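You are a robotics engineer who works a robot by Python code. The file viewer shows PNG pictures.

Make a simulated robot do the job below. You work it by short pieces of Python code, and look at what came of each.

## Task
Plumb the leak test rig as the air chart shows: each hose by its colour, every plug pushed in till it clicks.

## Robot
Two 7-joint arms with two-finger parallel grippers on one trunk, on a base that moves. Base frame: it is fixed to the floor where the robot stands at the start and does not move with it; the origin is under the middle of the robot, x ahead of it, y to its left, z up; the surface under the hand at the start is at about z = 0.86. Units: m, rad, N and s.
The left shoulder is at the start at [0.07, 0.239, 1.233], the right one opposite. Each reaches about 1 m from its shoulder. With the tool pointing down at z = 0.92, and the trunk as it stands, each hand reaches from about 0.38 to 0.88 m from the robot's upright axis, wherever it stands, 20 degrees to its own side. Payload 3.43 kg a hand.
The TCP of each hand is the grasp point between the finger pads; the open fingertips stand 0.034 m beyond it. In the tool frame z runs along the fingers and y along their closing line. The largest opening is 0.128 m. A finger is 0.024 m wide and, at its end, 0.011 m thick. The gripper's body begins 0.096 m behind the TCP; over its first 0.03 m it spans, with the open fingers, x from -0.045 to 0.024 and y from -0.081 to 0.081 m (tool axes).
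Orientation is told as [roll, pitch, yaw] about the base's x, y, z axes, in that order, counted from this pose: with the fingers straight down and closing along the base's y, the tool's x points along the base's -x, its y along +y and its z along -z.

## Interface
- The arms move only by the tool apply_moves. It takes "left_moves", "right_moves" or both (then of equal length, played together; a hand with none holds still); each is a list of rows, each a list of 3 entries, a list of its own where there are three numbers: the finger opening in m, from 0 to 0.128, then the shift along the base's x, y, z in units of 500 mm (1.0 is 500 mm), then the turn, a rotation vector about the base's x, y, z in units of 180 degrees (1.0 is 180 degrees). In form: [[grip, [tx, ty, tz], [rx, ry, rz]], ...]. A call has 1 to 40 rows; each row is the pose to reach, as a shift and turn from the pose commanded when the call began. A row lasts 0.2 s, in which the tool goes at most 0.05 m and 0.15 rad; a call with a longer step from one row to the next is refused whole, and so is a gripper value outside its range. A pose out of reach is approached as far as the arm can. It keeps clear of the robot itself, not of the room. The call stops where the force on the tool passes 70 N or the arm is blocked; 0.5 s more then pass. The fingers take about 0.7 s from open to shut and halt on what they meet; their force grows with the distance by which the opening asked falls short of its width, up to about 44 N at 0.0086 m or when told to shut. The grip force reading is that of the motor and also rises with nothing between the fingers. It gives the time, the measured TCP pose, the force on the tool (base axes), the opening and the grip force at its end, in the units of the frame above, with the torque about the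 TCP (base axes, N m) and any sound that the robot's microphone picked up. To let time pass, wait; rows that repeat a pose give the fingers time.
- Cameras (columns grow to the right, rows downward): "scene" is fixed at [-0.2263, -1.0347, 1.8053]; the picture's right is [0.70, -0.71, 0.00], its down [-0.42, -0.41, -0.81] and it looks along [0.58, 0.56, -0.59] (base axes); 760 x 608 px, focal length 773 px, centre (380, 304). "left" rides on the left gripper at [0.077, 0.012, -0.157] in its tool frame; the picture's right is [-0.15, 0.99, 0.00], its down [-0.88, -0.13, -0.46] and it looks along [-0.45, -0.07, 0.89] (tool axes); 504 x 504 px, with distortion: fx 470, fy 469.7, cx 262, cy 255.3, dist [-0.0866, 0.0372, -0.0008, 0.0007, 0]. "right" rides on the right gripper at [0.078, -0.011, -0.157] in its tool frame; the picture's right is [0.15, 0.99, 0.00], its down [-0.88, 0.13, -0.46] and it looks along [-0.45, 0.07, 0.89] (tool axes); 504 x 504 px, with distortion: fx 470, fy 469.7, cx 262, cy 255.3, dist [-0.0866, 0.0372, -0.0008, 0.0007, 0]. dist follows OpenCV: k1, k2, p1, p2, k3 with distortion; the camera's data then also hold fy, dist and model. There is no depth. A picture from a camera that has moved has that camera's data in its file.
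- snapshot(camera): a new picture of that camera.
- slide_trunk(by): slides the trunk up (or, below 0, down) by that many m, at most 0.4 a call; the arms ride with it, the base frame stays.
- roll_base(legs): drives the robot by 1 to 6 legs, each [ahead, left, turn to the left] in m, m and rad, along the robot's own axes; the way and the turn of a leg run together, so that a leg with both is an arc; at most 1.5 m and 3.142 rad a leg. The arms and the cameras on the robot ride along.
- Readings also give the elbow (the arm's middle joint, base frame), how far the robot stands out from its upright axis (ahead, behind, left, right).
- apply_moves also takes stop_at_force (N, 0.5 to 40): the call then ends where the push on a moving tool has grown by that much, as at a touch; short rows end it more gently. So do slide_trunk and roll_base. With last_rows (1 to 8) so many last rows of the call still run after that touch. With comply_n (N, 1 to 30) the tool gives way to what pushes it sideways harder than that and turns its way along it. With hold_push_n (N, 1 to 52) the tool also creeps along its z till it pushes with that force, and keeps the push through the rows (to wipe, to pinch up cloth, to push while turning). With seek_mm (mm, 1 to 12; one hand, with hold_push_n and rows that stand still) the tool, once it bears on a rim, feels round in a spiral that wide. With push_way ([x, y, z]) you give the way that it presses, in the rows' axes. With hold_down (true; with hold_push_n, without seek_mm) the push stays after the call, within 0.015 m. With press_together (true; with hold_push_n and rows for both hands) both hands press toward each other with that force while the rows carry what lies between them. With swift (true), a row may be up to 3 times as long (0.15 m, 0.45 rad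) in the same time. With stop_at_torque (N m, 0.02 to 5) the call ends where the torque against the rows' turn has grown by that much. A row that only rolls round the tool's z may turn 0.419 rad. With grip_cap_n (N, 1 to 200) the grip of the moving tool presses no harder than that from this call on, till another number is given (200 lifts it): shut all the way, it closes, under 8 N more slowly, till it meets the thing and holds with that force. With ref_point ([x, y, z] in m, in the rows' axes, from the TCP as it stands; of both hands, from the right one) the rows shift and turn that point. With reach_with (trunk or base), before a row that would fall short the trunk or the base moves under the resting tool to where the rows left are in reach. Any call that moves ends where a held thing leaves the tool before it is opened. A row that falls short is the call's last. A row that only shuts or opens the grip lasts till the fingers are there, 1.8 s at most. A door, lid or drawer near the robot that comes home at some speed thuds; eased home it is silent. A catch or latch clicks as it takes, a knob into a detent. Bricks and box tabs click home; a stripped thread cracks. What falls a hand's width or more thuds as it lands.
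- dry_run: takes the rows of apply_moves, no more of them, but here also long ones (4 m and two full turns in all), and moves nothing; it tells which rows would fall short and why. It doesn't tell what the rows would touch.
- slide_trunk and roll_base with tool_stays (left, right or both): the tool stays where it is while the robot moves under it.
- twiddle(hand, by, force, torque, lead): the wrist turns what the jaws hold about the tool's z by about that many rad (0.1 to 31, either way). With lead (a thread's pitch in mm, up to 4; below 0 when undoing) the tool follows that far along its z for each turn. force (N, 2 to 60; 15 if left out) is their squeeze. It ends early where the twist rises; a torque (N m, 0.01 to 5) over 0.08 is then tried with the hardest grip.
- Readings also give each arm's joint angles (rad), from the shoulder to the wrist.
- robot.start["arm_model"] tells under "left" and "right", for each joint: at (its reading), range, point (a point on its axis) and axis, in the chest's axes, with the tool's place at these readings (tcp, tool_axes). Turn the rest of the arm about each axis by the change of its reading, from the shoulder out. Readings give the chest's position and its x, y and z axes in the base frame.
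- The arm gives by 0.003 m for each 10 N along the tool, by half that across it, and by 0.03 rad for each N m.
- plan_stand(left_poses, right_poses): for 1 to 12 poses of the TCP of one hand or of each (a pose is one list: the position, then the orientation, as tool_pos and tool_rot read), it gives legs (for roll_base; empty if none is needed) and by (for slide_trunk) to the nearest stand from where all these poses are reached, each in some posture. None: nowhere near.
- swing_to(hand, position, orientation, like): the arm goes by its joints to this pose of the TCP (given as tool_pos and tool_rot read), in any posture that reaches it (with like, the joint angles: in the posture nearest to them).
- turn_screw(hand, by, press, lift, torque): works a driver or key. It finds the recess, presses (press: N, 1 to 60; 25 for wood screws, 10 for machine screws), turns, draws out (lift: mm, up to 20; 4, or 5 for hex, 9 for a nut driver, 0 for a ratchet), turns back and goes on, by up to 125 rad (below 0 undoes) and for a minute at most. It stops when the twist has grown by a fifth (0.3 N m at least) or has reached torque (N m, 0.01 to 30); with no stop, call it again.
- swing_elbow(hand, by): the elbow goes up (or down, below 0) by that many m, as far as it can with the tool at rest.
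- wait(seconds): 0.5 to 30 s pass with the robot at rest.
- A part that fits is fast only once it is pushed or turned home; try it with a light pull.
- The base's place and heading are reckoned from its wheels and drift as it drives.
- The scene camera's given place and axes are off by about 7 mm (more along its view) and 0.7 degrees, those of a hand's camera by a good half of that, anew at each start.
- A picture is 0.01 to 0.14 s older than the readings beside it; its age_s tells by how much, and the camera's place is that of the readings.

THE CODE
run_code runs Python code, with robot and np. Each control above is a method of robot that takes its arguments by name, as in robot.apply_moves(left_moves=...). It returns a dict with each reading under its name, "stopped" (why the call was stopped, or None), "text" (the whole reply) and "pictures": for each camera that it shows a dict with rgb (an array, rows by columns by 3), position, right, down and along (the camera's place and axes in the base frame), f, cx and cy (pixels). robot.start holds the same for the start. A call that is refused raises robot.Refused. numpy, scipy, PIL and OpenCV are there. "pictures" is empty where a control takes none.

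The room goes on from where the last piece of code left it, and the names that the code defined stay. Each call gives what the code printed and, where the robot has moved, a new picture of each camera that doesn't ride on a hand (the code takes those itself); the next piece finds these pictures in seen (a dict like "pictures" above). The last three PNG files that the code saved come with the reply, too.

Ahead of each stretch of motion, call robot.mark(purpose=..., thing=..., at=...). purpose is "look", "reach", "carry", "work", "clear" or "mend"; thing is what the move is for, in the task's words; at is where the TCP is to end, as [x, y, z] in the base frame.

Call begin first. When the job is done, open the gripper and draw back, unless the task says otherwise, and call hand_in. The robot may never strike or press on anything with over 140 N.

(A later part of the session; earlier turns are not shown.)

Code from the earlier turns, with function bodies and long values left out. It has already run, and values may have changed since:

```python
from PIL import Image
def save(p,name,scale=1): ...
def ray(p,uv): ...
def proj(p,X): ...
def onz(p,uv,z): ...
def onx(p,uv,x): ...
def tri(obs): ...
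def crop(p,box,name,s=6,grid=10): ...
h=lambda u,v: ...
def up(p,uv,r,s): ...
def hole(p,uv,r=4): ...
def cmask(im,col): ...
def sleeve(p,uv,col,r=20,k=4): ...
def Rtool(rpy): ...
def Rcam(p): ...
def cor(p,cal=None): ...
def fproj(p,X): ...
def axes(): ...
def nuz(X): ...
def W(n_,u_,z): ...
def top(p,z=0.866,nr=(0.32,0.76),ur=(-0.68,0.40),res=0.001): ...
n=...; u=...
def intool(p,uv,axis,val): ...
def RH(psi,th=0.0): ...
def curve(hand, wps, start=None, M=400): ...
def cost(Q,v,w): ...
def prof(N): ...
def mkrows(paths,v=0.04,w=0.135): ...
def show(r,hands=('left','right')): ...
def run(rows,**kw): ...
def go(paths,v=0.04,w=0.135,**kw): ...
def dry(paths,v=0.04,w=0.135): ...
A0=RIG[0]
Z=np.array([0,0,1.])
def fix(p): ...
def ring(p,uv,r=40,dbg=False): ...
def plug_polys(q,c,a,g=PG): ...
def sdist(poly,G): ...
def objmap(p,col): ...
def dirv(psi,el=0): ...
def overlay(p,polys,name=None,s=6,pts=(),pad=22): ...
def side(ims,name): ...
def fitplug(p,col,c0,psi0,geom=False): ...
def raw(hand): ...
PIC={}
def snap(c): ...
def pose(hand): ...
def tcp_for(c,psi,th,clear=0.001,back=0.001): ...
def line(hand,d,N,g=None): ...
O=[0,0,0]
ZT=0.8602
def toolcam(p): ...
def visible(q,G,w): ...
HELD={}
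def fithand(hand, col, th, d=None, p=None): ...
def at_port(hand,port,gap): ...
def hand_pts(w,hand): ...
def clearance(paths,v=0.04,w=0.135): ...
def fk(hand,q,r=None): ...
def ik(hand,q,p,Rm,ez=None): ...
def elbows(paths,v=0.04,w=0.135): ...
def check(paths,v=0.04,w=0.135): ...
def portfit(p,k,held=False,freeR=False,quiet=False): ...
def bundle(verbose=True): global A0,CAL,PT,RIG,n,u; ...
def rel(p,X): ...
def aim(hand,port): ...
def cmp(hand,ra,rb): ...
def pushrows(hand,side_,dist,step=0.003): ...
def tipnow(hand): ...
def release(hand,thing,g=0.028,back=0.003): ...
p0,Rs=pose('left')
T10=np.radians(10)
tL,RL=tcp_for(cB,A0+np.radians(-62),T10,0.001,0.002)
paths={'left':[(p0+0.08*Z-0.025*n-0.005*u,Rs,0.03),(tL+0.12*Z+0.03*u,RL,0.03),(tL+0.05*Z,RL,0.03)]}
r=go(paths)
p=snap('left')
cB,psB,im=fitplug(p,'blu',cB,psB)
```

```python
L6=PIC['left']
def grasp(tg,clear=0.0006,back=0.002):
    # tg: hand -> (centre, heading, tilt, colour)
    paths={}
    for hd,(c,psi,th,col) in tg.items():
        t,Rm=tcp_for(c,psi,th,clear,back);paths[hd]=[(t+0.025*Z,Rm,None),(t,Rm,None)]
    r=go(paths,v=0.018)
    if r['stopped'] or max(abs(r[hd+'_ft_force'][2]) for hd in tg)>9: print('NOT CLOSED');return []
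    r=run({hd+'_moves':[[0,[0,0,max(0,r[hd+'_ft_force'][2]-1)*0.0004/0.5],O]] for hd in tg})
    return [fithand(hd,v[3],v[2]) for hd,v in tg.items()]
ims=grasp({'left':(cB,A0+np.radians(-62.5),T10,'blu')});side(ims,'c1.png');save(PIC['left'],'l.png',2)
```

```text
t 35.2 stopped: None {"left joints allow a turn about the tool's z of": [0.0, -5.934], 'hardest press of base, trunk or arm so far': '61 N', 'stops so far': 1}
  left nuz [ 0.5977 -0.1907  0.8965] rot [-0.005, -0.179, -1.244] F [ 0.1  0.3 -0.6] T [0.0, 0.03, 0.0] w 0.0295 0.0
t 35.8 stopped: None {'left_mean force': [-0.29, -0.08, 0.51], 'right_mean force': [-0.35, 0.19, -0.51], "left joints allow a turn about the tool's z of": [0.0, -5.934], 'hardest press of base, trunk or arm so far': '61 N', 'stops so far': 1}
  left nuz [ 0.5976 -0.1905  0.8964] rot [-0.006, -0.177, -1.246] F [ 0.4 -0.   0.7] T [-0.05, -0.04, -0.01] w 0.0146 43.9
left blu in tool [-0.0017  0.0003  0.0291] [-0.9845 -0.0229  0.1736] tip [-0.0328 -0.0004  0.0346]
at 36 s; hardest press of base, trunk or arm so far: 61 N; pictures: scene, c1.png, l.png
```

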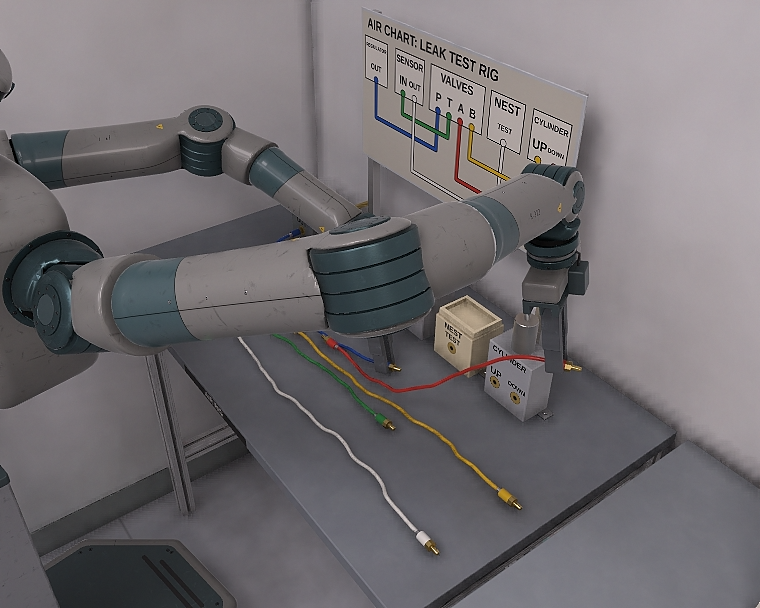

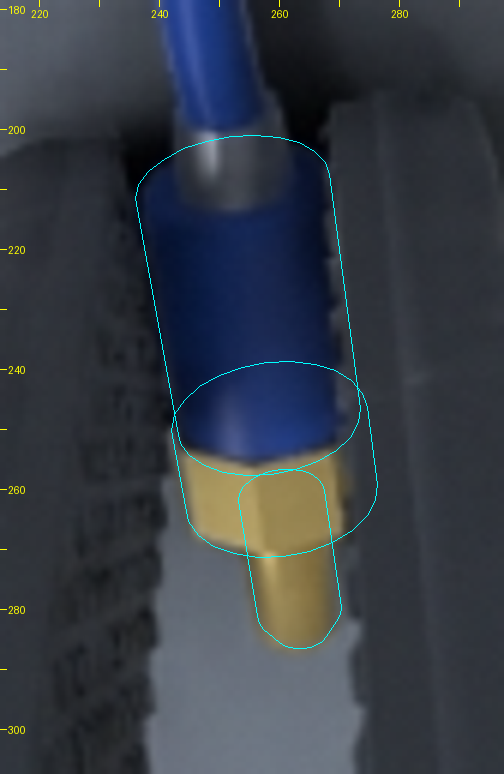

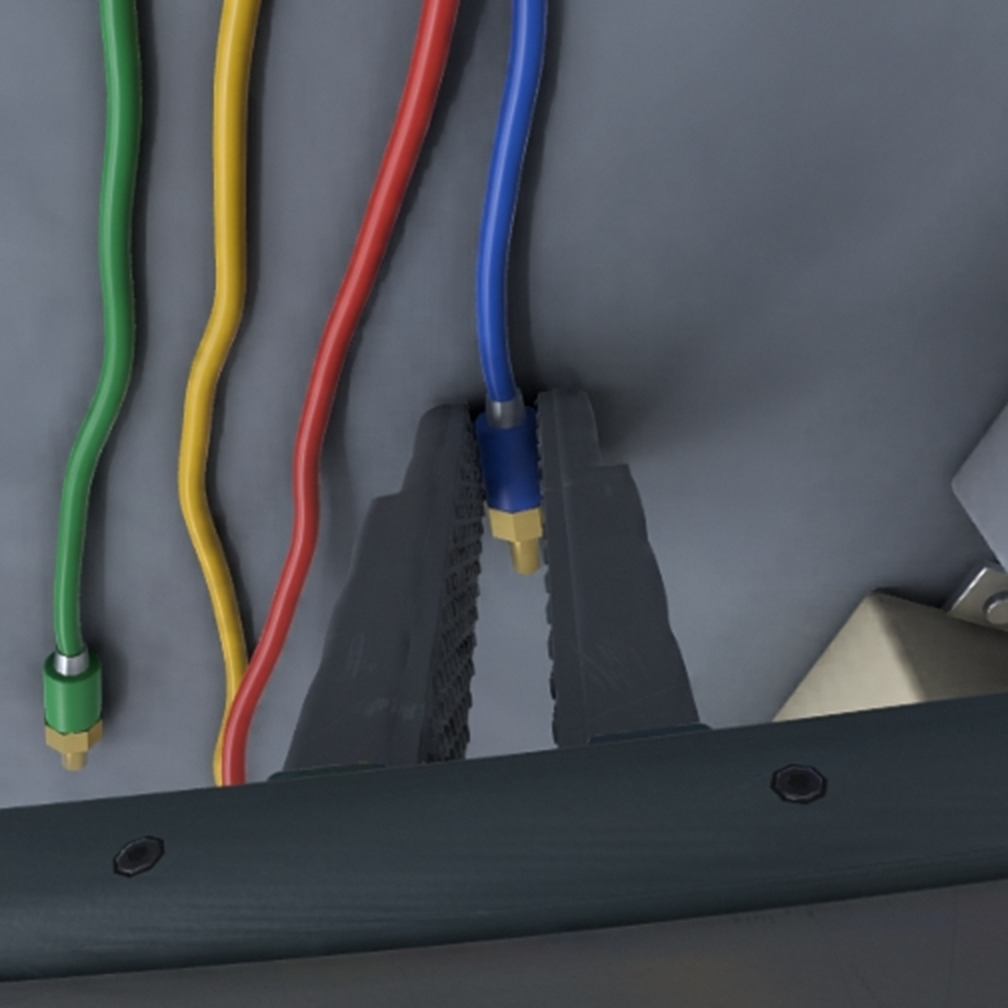

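```python
L7=PIC['left']
p0,Rs=pose('left');tL,RL=at_port('left','P',0.009);tL=tL-0.0005*Z
paths={'left':[(p0+0.045*Z+0.03*n+0.01*u,Rs,None),(tL-0.015*n-0.02*u+0.005*Z,RH(A0-0.25,T10),None),(tL,RL,None)]}
check(paths,0.03,0.12)
robot.mark(purpose='carry',thing='blue plug to VALVES P',at=tL.tolist())
r=go(paths,0.03,0.12);print(nuz(r['left_elbow']),nuz(tL))
def aim(hand,port,others=()):
    H=HELD[hand];p=snap(hand)
    X,uv,im=portfit(p,port,held=True)
    for k in others: portfit(p,k,freeR=True)
    tip=p['t']+p['Rt']@H['tip'];print('tip',nuz(tip),'axis',nuz(p['Rt']@H['a']),'port seen',nuz(X),'model',nuz(PT[port]))
    return X,tip,im
X,tip,im=aim('left','P',['OUT','T','A']);im.save('c1.png');save(PIC['left'],'l.png',2)
```

```text
left near {'valves': (0.0095, 12)} lowest 0.8641
hands apart 0.199
left elbow max u 0.257 (wall 0.467) min z 1.23 end [0.4579 0.2572 1.2909] q [ 1.75 -0.06 -2.05  1.34 -1.45  1.08 -1.92] joint margin 0.04
rows [13] every row is in reach
t 39.0 stopped: None {"left joints allow a turn about the tool's z of": [1.047, -5.061], 'hardest press of base, trunk or arm so far': '61 N', 'stops so far': 1}
  left nuz [ 0.66   -0.0106  0.9264] rot [0.005, -0.173, -0.161] F [-0.2  0.3  0.1] T [0.0, -0.01, 0.01] w 0.0146 43.6
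[0.457  0.261  1.2914] [ 0.6593 -0.0115  0.9264]
P seen du,dz,R (mm) [ 1.48  0.35 11.5 ] rms 0.136
OUT seen du,dz,R (mm) [ 0.56 -0.06 11.68] rms 0.175
T seen du,dz,R (mm) [-15.19  -0.14   9.41] rms 0.423
A seen du,dz,R (mm) [ 1.16  0.68 11.3 ] rms 0.158
tip [ 0.698  -0.0107  0.8981] axis [ 0.9997 -0.0234 -0.0017] port seen [ 0.7065 -0.0104  0.8989] model [ 0.7065 -0.0119  0.8986]
at 39 s; hardest press of base, trunk or arm so far: 61 N; pictures: scene, c1.png, l.png
```

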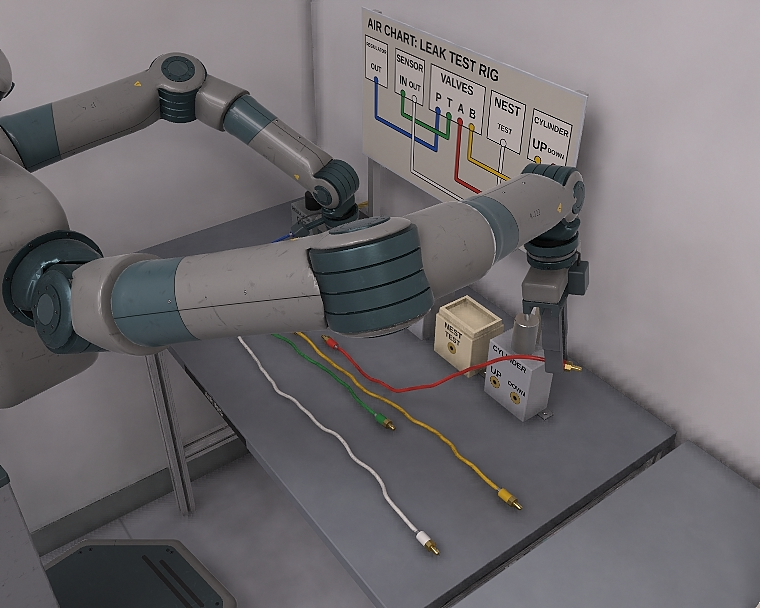

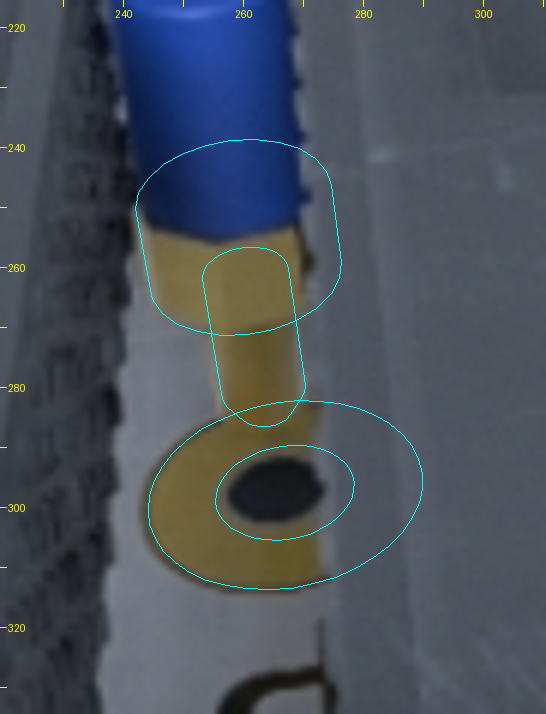

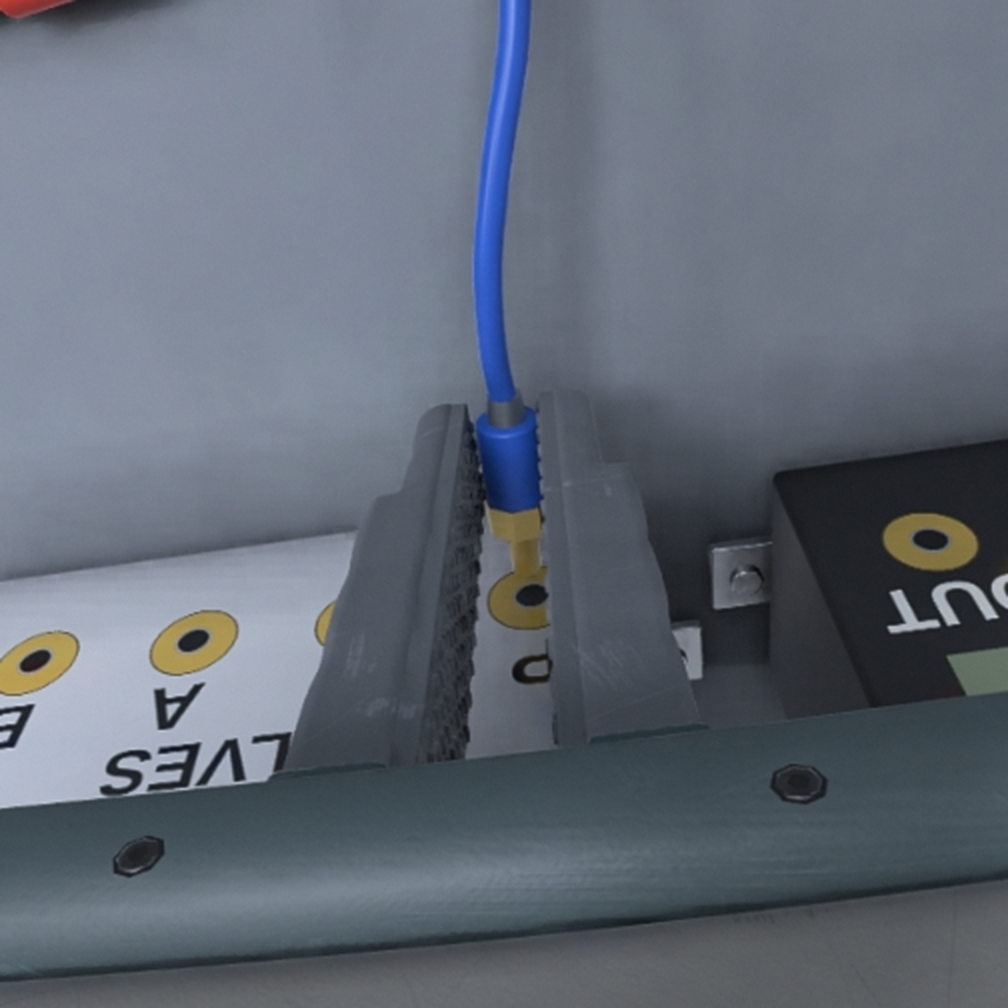

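```python
L8=PIC['left']
def insert(hand,port,du,dz,name):
    tp=tipnow(hand)
    robot.mark(purpose='work',thing=name,at=(pose(hand)[0]+n*(0.7212-tp[0])+du*u+dz*Z).tolist())
    r=run(pushrows(hand,du*u+dz*Z,0.7212-tp[0]+0.0055,0.0025),stop_at_force=25)
    t1=tipnow(hand);print('tip',t1,'heard',r.get('heard'))
    i1=crop(PIC[hand],(210,180,330,330),'/tmp/_t.bmp',5)
    if 'snap' not in str(r.get('heard')) and 'click' not in str(r.get('heard')): i1.save('c1.png');print('NO CLICK');return False
    F=-nuz(r[hand+'_ft_force'])[0]
    robot.mark(purpose='work',thing='light pull: '+name,at=(pose(hand)[0]-0.001*n).tolist())
    r=run(line(hand,-n*(F/2300+0.0035),3))
    t2=tipnow(hand);Fp=nuz(r[hand+'_ft_force'])[0];print('tip',t2,'pull',Fp)
    side([i1,crop(PIC[hand],(210,180,330,330),'/tmp/_t.bmp',5)],'c1.png')
    return bool(Fp>4 and t1[0]-t2[0]<0.0025)
print(insert('left','P',0.0001,0.0005,'blue plug into VALVES P'))
```

```text
t 41.9 stopped: None {"left joints allow a turn about the tool's z of": [0.873, -5.236], 'heard': 'snap', 'hardest press of base, trunk or arm so far': '61 N', 'stops so far': 1}
  left nuz [ 0.6841 -0.0105  0.9279] rot [0.007, -0.157, -0.16] F [-16.1   1.7   3.6] T [0.07, 0.37, 0.11] w 0.0145 43.9
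tip [ 0.7213 -0.011   0.8983] heard snap
t 42.9 stopped: None {"left joints allow a turn about the tool's z of": [0.873, -5.236], 'hardest press of base, trunk or arm so far': '61 N', 'stops so far': 1}
  left nuz [ 0.6826 -0.0114  0.927 ] rot [0.006, -0.181, -0.163] F [ 6.5 -0.7  3. ] T [-0.03, -0.17, -0.03] w 0.0145 43.9
tip [ 0.7207 -0.0117  0.899 ] pull 6.490601279411089
True
at 43 s; hardest press of base, trunk or arm so far: 61 N; pictures: scene, c1.png
```

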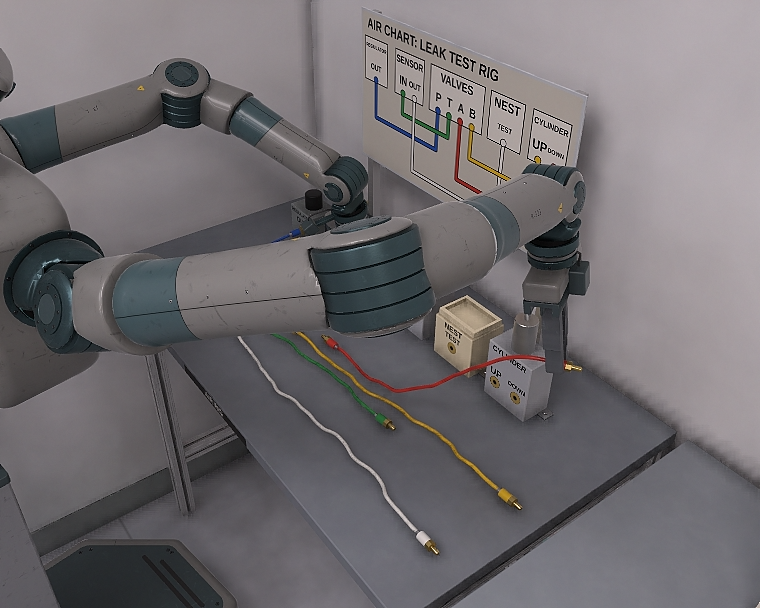

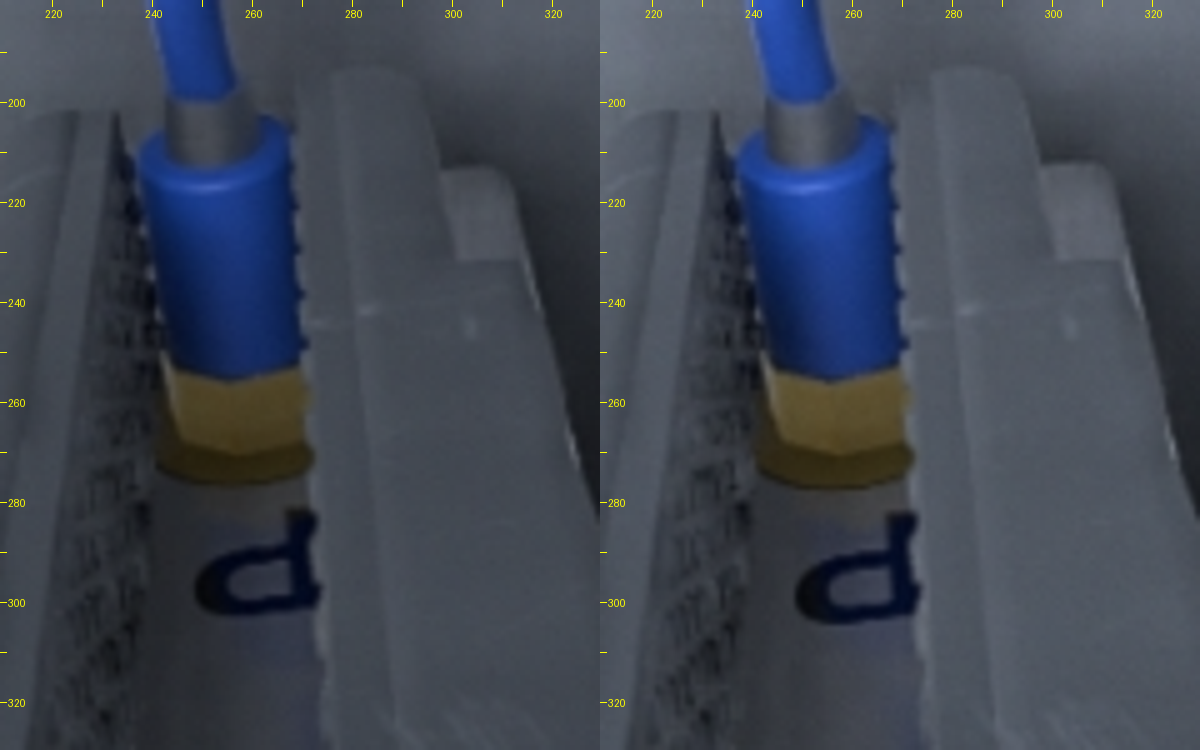

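```python
Sx=snap('scene')
cR,psR,im=fitplug(Sx,'red',W(0.556,-0.085,ZT+.0073),A0+np.radians(92));im.save('c1.png')
top(Sx,ZT+.007,(0.40,0.70),(-0.40,0.05),0.0005).save('top.png')
p0,Rs=pose('left')
for thd in(0,10):
    th_=np.radians(thd)
    tL,RL=tcp_for(cR,psR,th_,0.001,0.002)
    for port in('A','B'):
        Rm=RH(A0,th_);te=PT[port]-0.014*n-Rm@np.array([0,0,.028])
        paths={'left':[(p0+0.08*Z-0.025*n,Rs,0.028),(tL+0.1*Z,RL,None),(tL,RL,None),(tL,RL,None),(te-0.04*n,Rm,None),(te,Rm,None)]}
        print(thd,port);elbows(paths,0.05,0.15);dry(paths,0.05,0.15)
```

```text
red nuz [ 0.5243 -0.0502  0.8675] heading 94.4 rms 0.236 []
0 A
left elbow max u 0.257 (wall 0.467) min z 1.23 end [0.4462 0.1272 1.2294] q [ 1.59 -0.37 -1.95  0.68 -1.25  1.35 -2.29] joint margin 0.03
rows [27] every row is in reach
0 B
left elbow max u 0.257 (wall 0.467) min z 1.21 end [0.4156 0.0519 1.2055] q [ 1.53 -0.56 -1.95  0.33 -1.25  1.42 -2.42] joint margin -0.16
rows [27] left hand would fall short: row 26, 27 (row 26: joint 2 at its end (1 is at the shoulder); short by 0.016 m and 0.052 rad; no clear posture reaches the last pose from here; it does with the base 0.1 m ahead and 0.0 to the left; it does with the tool turned by [-0.209, -0.157, 0.0] rad about the base axes; with reach_with the robot looks for a place from which the rows are in reach)
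10 A
left elbow max u 0.257 (wall 0.467) min z 1.26 end [0.4537 0.162  1.2617] q [ 1.68 -0.29 -2.02  1.   -1.38  1.15 -2.04] joint margin 0.11
rows [27] every row is in reach
10 B
left elbow max u 0.257 (wall 0.467) min z 1.25 end [0.4423 0.115  1.2463] q [ 1.64 -0.4  -2.    0.83 -1.36  1.19 -2.08] joint margin 0.00
rows [27] every row is in reach
at 43 s; hardest press of base, trunk or arm so far: 61 N; pictures: scene, c1.png, top.png
```

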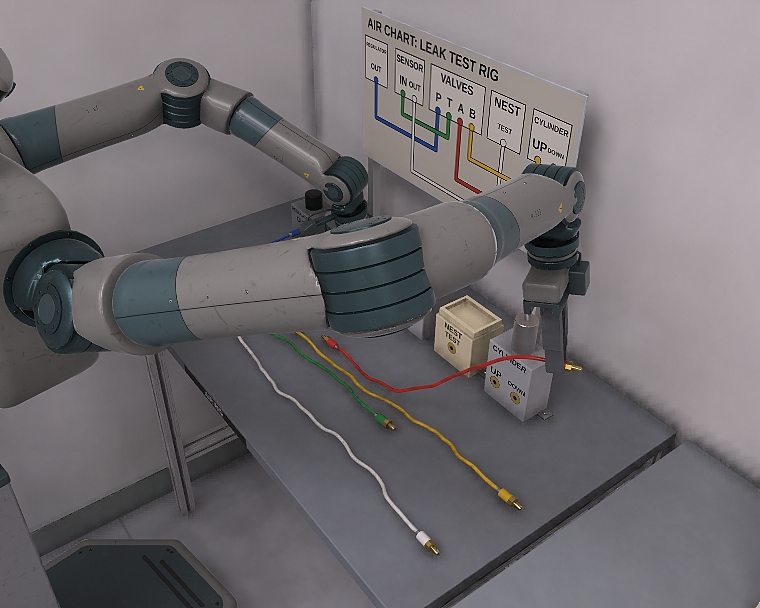

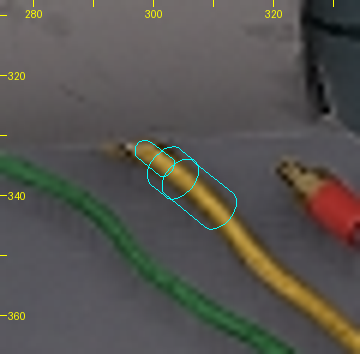

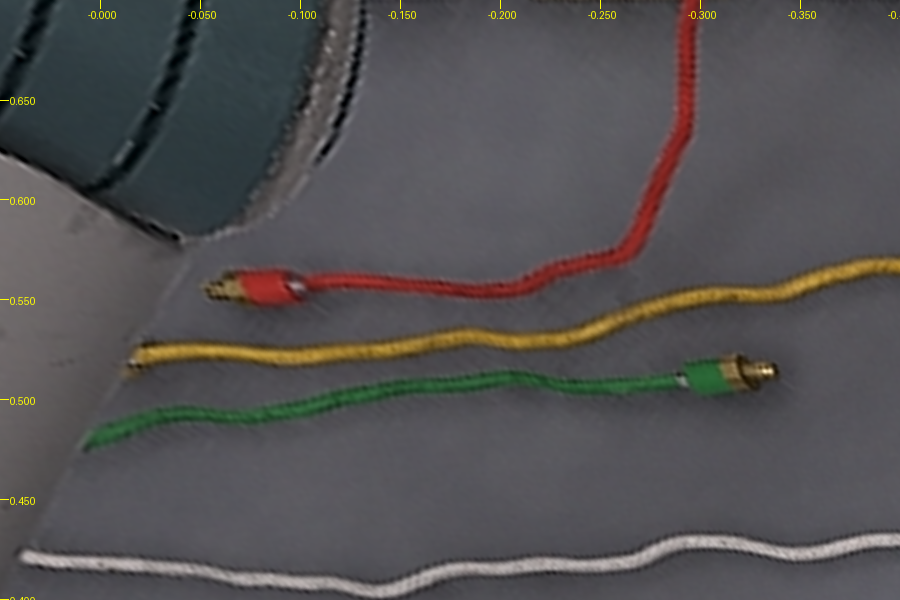

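```python
cR=W(0.556,-0.083,ZT+.0073);psR=A0+np.radians(92)
release('left','blue plug in VALVES P',0.028)
p0,Rs=pose('left');tL,RL=tcp_for(cR,psR,T10,0.001,0.002)
paths={'left':[(p0+0.08*Z-0.025*n,Rs,0.028),(tL+0.10*Z,RL,None),(tL+0.06*Z,RL,None)]}
check(paths)
robot.mark(purpose='reach',thing="red hose's free plug",at=tL.tolist())
r=go(paths)
p=L9=snap('left');save(p,'l.png',2)
cR,psR,im=fitplug(p,'red',cR,psR);im.save('c1.png')
```

```text
t 43.7 stopped: None {"left joints allow a turn about the tool's z of": [0.873, -5.236], 'hardest press of base, trunk or arm so far': '61 N', 'stops so far': 1}
  left nuz [ 0.6822 -0.0109  0.9265] rot [0.011, -0.172, -0.159] F [ 1.4  0.2 -0.5] T [0.01, -0.01, 0.01] w 0.0287 0.0
left near {'valves': (0.0093, 0)} lowest 0.8965
hands apart 0.195
left elbow max u 0.254 (wall 0.467) min z 1.28 end [0.4363 0.1496 1.3393] q [ 1.89 -0.32 -2.1   1.33 -1.12  1.24 -0.25] joint margin 0.09
rows [16] every row is in reach
t 47.3 stopped: None {"left joints allow a turn about the tool's z of": [2.793, -2.094], 'hardest press of base, trunk or arm so far': '61 N', 'stops so far': 1}
  left nuz [ 0.5549 -0.0884  0.9565] rot [-0.009, -0.178, 1.445] F [-1.2  0.6  0.2] T [0.01, 0.01, 0.02] w 0.0287 0.1
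red nuz [ 0.5572 -0.0829  0.8675] heading 95.0 rms 0.087 []
at 47 s; hardest press of base, trunk or arm so far: 61 N; pictures: scene, l.png, c1.png
```

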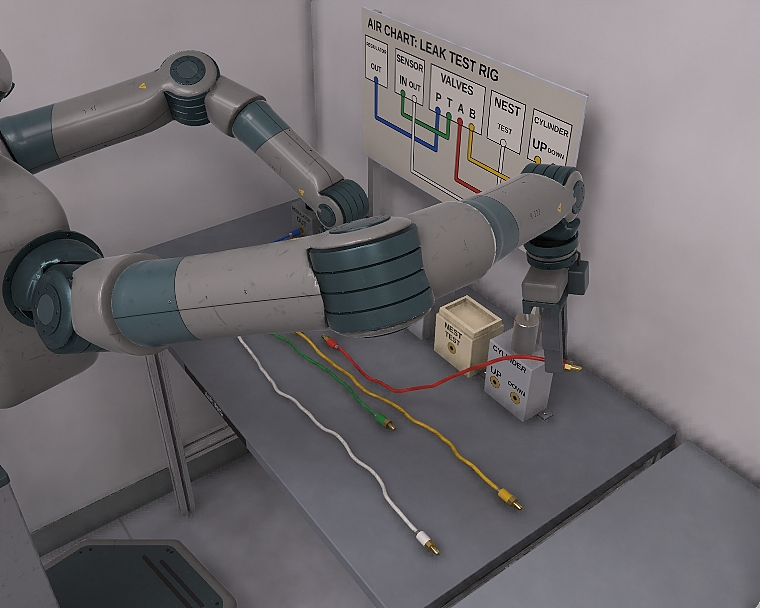

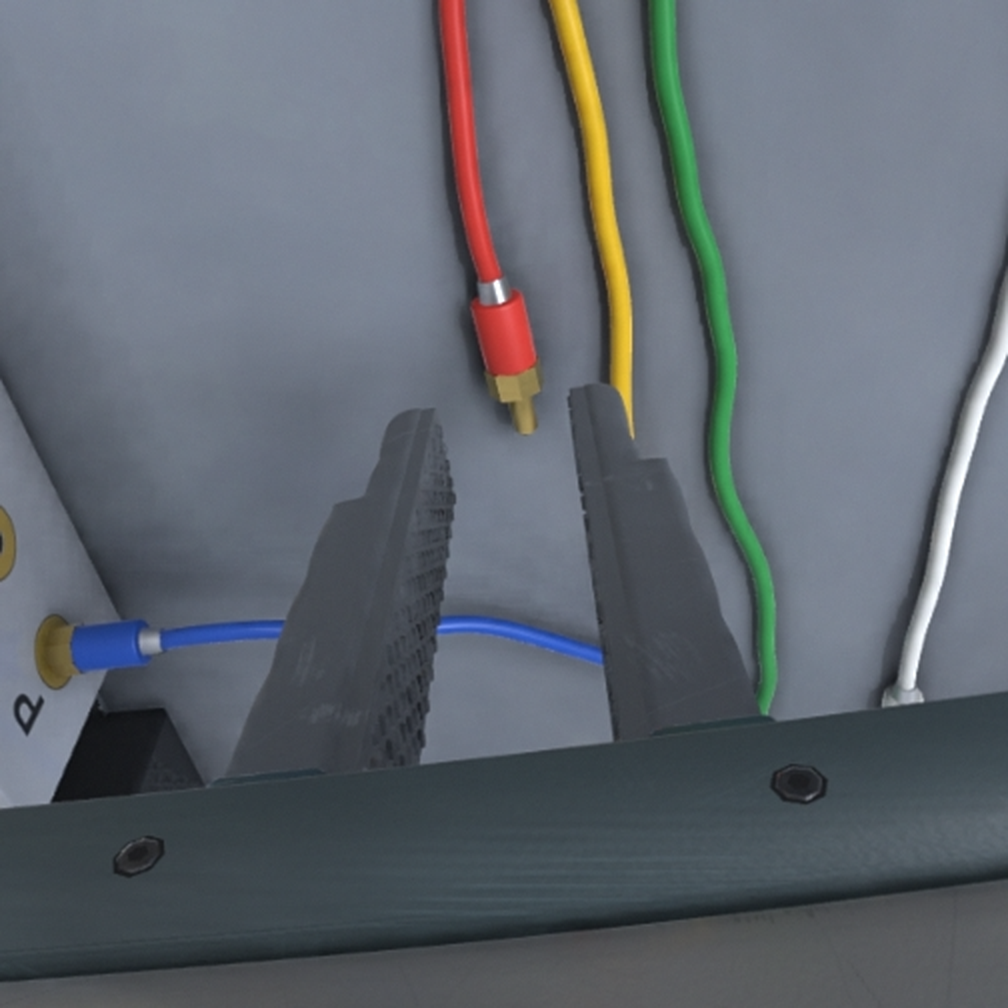

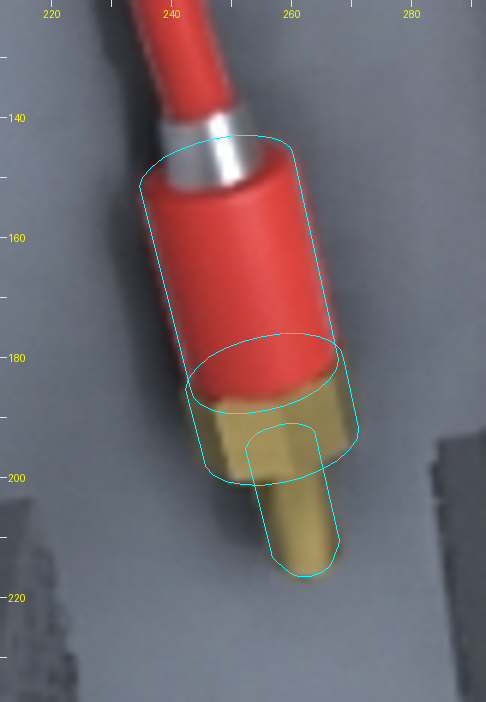

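```python
ims=grasp({'left':(cR,psR,T10,'red')},back=0.003)
ims.append(fithand('right','red',T10,HELD['right']['d']));side(ims,'c1.png');save(PIC['left'],'l.png',2)
D=np.radians
tL,RL=at_port('left','A',0.010);tR,RR=at_port('right','DOWN',0.010)
paths={'left':[(W(0.60,-0.085,0.925),RH(A0+D(85),T10),None),(W(0.655,-0.088,0.928),RH(A0+D(50),T10),None),(tL,RL,None)],
'right':[(W(0.665,-0.585,0.94),RH(A0-D(62),T10),None),(W(0.65,-0.50,0.922),RH(A0-D(35),T10),None),(tR,RR,None)]}
check(paths,0.03,0.12)
```

```text
t 49.0 stopped: None {"left joints allow a turn about the tool's z of": [2.793, -2.793], 'hardest press of base, trunk or arm so far': '61 N', 'stops so far': 1}
  left nuz [ 0.5554 -0.0924  0.8964] rot [0.003, -0.17, 1.496] F [0.4 0.1 1. ] T [0.02, 0.02, 0.02] w 0.0287 0.1
t 49.7 stopped: None {'left_mean force': [-0.09, 0.12, 0.5], 'right_mean force': [-0.25, 0.07, -0.36], "left joints allow a turn about the tool's z of": [2.793, -2.793], 'hardest press of base, trunk or arm so far': '61 N', 'stops so far': 1}
  left nuz [ 0.5558 -0.0927  0.8967] rot [0.003, -0.172, 1.496] F [ 0.1 -0.3  0.1] T [0.0, -0.02, 0.01] w 0.0124 44.2
left red in tool [-0.0036  0.0005  0.0302] [-0.9848 -0.005   0.1736] tip [-0.0346  0.0003  0.0356]
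right red in tool [-0.0044 -0.0002  0.0289] [-0.9848  0.0025  0.1736] tip [-0.0354 -0.0002  0.0343]
left near {'valves': (0.0105, 16)} lowest 0.8639
right near {'barrel': (0.0067, 11), 'rod': (0.0242, 11), 'cyl': (0.0105, 16)} lowest 0.8894
hands apart 0.161
left elbow max u 0.185 (wall 0.467) min z 1.26 end [0.4558 0.1847 1.2582] q [ 1.66 -0.23 -1.94  1.15 -1.5   1.19 -1.91] joint margin 0.10
right elbow max u -0.561 (wall 0.467) min z 1.33 end [ 0.3567 -0.5606  1.3385] q [-0.93  2.07  0.44  1.76  1.67 -0.85  0.69] joint margin 0.22
rows [17, 17] every row is in reach
at 50 s; hardest press of base, trunk or arm so far: 61 N; pictures: scene, c1.png, l.png
```

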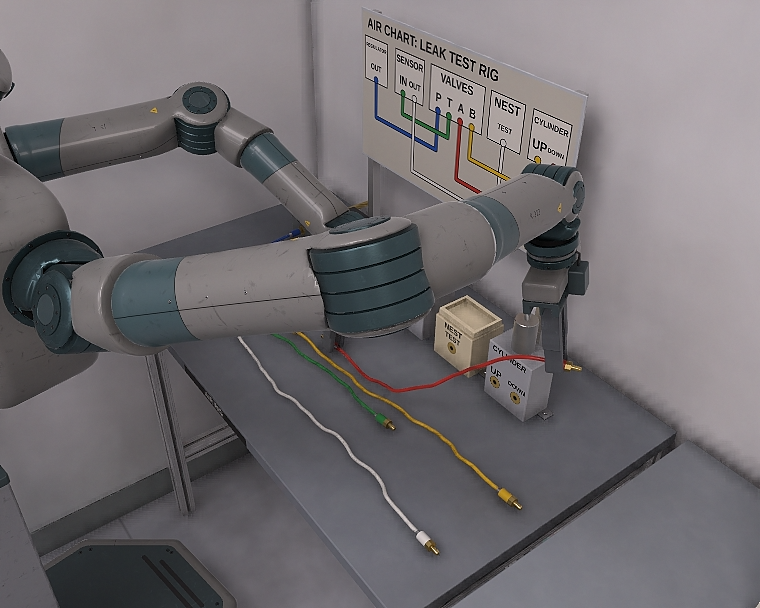

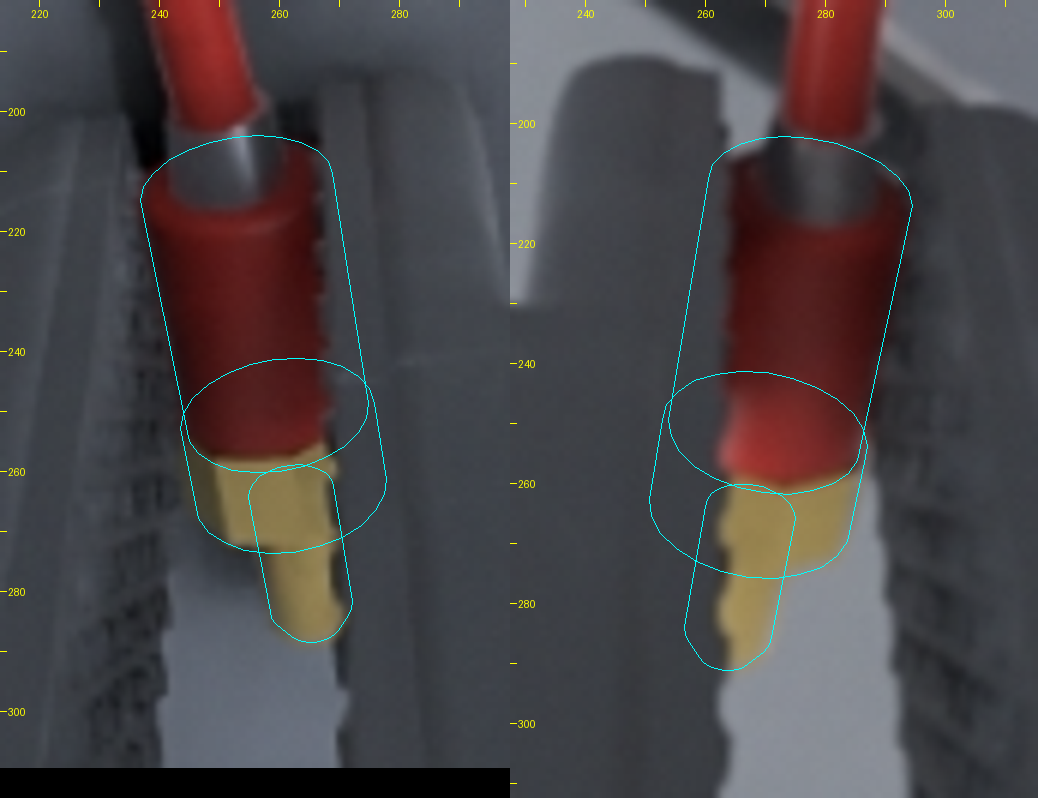

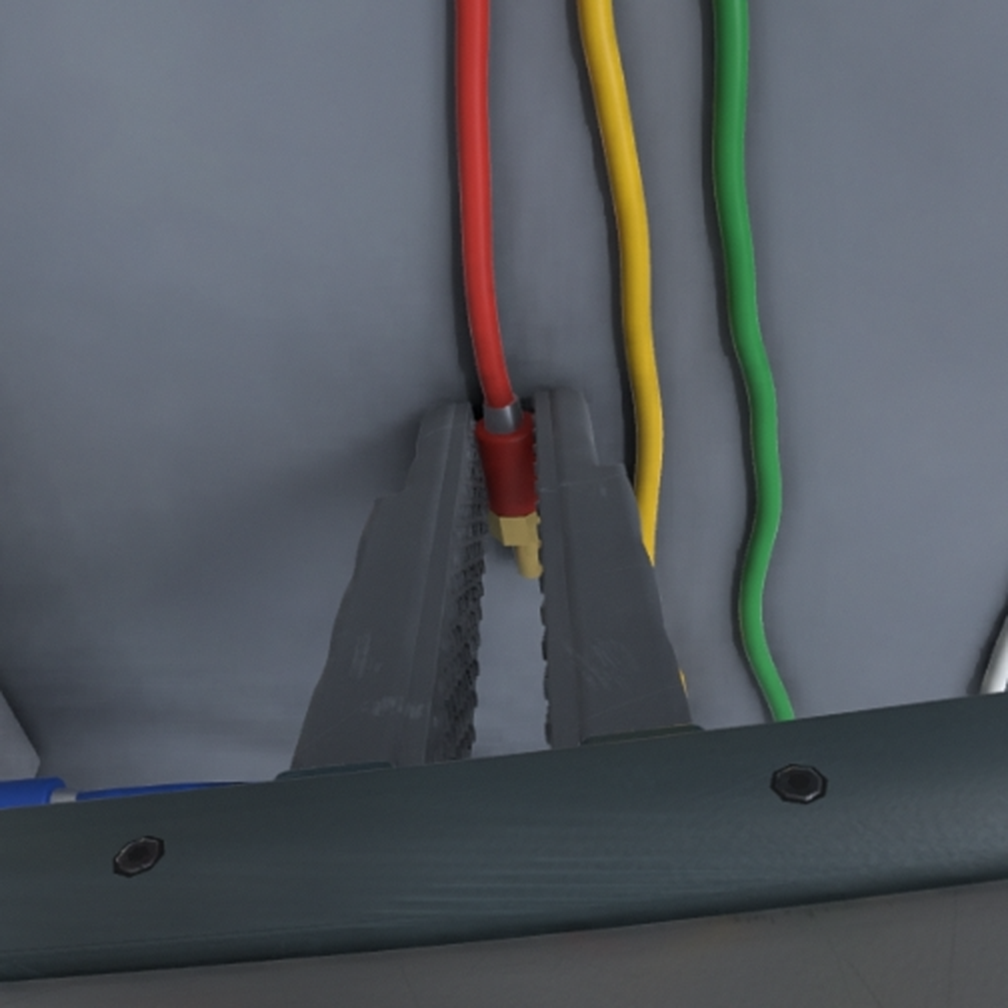

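```python
paths['right']=[(W(0.66,-0.585,0.94),RH(A0-D(62),T10),None),(W(0.638,-0.495,0.922),RH(A0-D(22),T10),None),(tR,RR,None)]
clearance(paths,0.03,0.12)
robot.mark(purpose='carry',thing='red hose to VALVES A and CYLINDER DOWN',at=tR.tolist())
r=go(paths,0.03,0.12)
Xl,tipl,i1=aim('left','A');Xr,tipr,i2=aim('right','DOWN');side([i1,i2],'c1.png')
side([Image.fromarray(PIC[k]['rgb']).resize((756,756)) for k in('left','right')],'l.png');top(snap('scene')).save('top.png')
```

```text
left near {'valves': (0.0105, 16)} lowest 0.8639
right near {'barrel': (0.0186, 11), 'cyl': (0.0105, 16)} lowest 0.8894
hands apart 0.161
t 54.7 stopped: None {"left joints allow a turn about the tool's z of": [1.047, -4.887], "right joints allow a turn about the tool's z of": [2.967, -3.665], 'hardest press of base, trunk or arm so far': '61 N', 'stops so far': 1}
  left nuz [ 0.6581 -0.1008  0.9279] rot [0.002, -0.171, -0.154] F [0.4 0.3 0.7] T [-0.01, -0.03, 0.02] w 0.0124 44.0
  right nuz [ 0.6555 -0.4267  0.9231] rot [0.001, -0.175, -0.165] F [-0.2  0.6 -0.6] T [-0.02, 0.01, 0.02] w 0.0131 44.0
A seen du,dz,R (mm) [ 2.02  2.05 11.5 ] rms 0.108
tip [ 0.6981 -0.0999  0.8984] axis [ 1.      0.001  -0.0031] port seen [ 0.7065 -0.0982  0.9006] model [ 0.7065 -0.1002  0.8986]
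DOWN seen du,dz,R (mm) [ 0.25  1.1  11.5 ] rms 0.123
tip [ 0.6957 -0.427   0.8964] axis [ 1.     -0.001   0.0002] port seen [ 0.7065 -0.4236  0.8997] model [ 0.7065 -0.4238  0.8986]
at 55 s; hardest press of base, trunk or arm so far: 61 N; pictures: scene, c1.png, l.png, top.png
```

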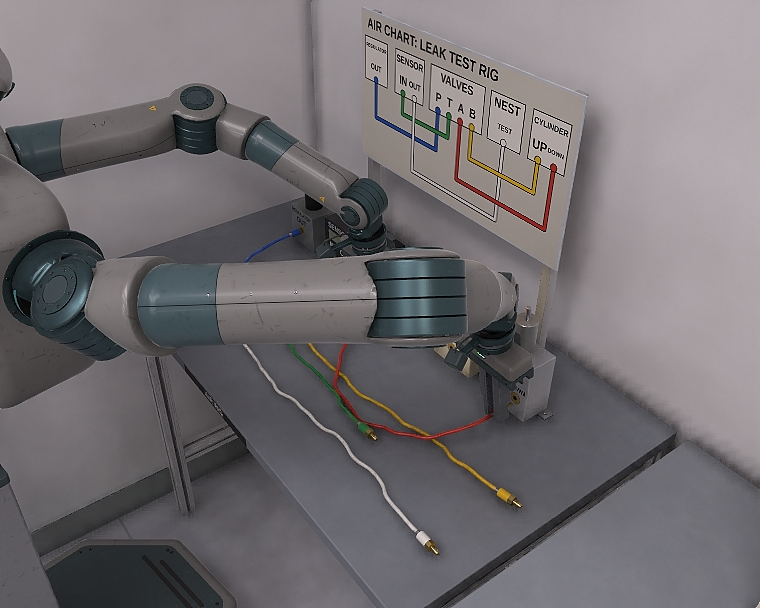

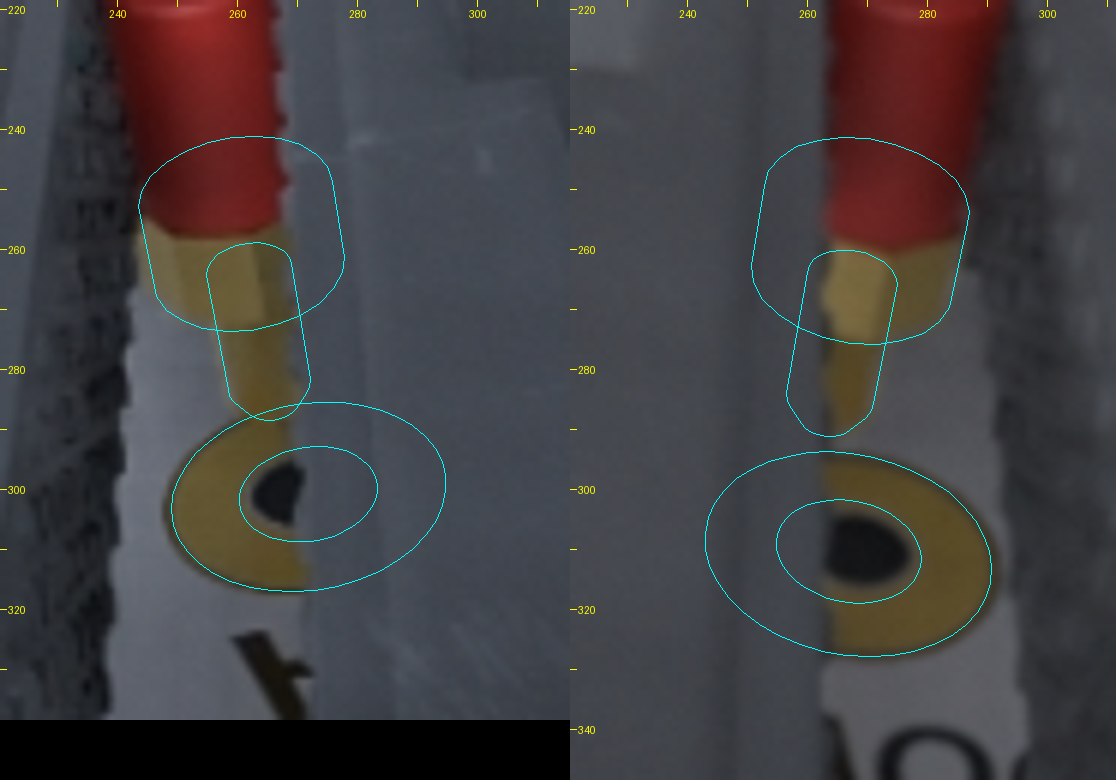

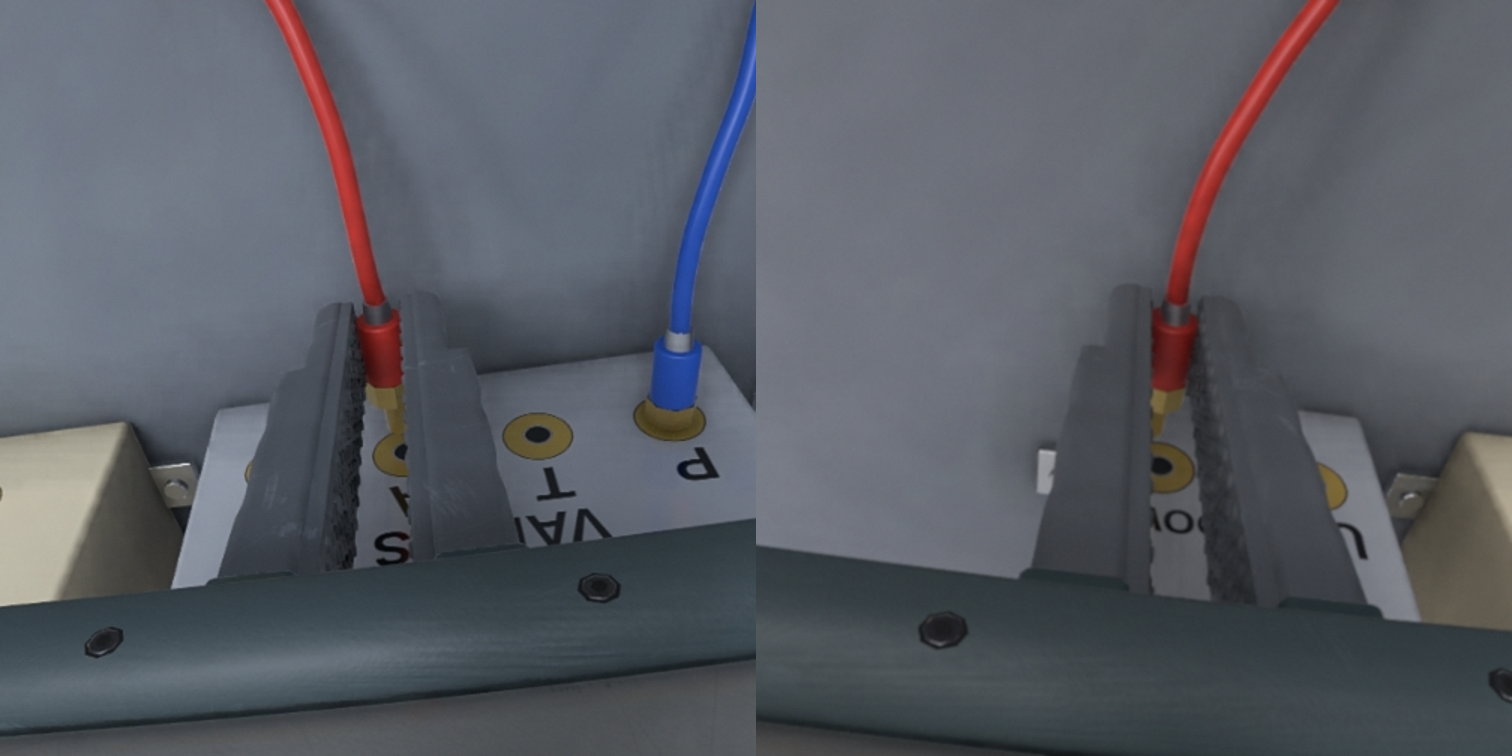

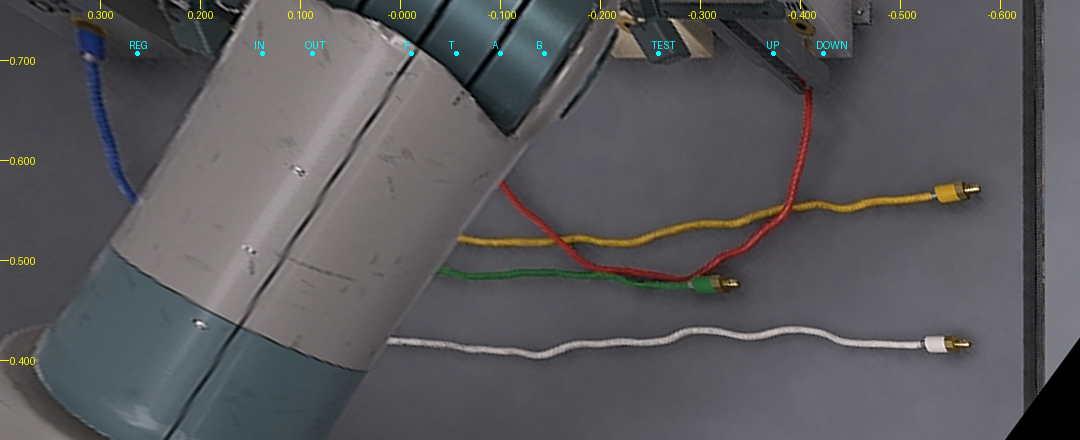

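```python
ok=insert('left','A',0.0014,0.0011,'red plug into VALVES A');print(ok)
Image.open('c1.png').save('c2.png')
if ok:
    release('left','red plug in VALVES A',0.028)
    Xr,tipr,i2=aim('right','DOWN')
    e=nuz(Xr-tipr);dz_=(e[2]+PT['DOWN'][2]-tipr[2])/2;print(e,dz_)
    ok=insert('right','DOWN',e[1]+0.0002,dz_,'red plug into CYLINDER DOWN');print(ok)
top(snap('scene')).save('top.png')
```

```text
t 57.5 stopped: None {"left joints allow a turn about the tool's z of": [0.873, -5.061], 'heard': 'snap', 'hardest press of base, trunk or arm so far': '61 N', 'stops so far': 1}
  left nuz [ 0.6807 -0.1008  0.9295] rot [0.005, -0.157, -0.153] F [-11.1   2.4   2.6] T [0.15, 0.27, 0.09] w 0.0124 44.4
tip [ 0.721  -0.0992  0.8995] heard snap
t 58.5 stopped: None {"left joints allow a turn about the tool's z of": [0.873, -5.061], 'hardest press of base, trunk or arm so far': '61 N', 'stops so far': 1}
  left nuz [ 0.6812 -0.0991  0.9284] rot [-0.005, -0.177, -0.16] F [ 7.5 -2.2 -2.1] T [-0.08, -0.09, -0.04] w 0.0124 43.9
tip [ 0.7214 -0.0993  0.8993] pull 7.453032715655305
True
t 59.4 stopped: None {"left joints allow a turn about the tool's z of": [0.873, -5.061], 'hardest press of base, trunk or arm so far': '61 N', 'stops so far': 1}
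  left nuz [ 0.6796 -0.0986  0.9291] rot [-0.005, -0.175, -0.16] F [-0.7  0.4 -0.4] T [0.01, -0.03, 0.02] w 0.028 0.1
DOWN seen du,dz,R (mm) [ 0.21  0.51 11.5 ] rms 0.127
tip [ 0.6961 -0.427   0.8964] axis [ 1.     -0.0014  0.0012] port seen [ 0.7065 -0.4236  0.8991] model [ 0.7065 -0.4238  0.8986]
[0.0104 0.0034 0.0027] 0.0024368137962634817
t 62.5 stopped: None {"right joints allow a turn about the tool's z of": [2.967, -3.491], 'heard': 'snap', 'hardest press of base, trunk or arm so far': '61 N', 'stops so far': 1}
  right nuz [ 0.6826 -0.4229  0.9262] rot [0.001, -0.165, -0.162] F [-12.4   1.9   3.1] T [0.15, 0.31, 0.13] w 0.0131 43.4
tip [ 0.7213 -0.4237  0.8986] heard snap
t 63.4 stopped: None {"right joints allow a turn about the tool's z of": [2.967, -3.665], 'hardest press of base, trunk or arm so far': '61 N', 'stops so far': 1}
  right nuz [ 0.6804 -0.422   0.9263] rot [0.001, -0.18, -0.163] F [4.3 0.8 0.6] T [0.02, -0.08, 0.04] w 0.0131 44.1
tip [ 0.7205 -0.4227  0.8989] pull 4.327596713404742
True
at 64 s; hardest press of base, trunk or arm so far: 61 N; pictures: scene, c2.png, c1.png, top.png
```

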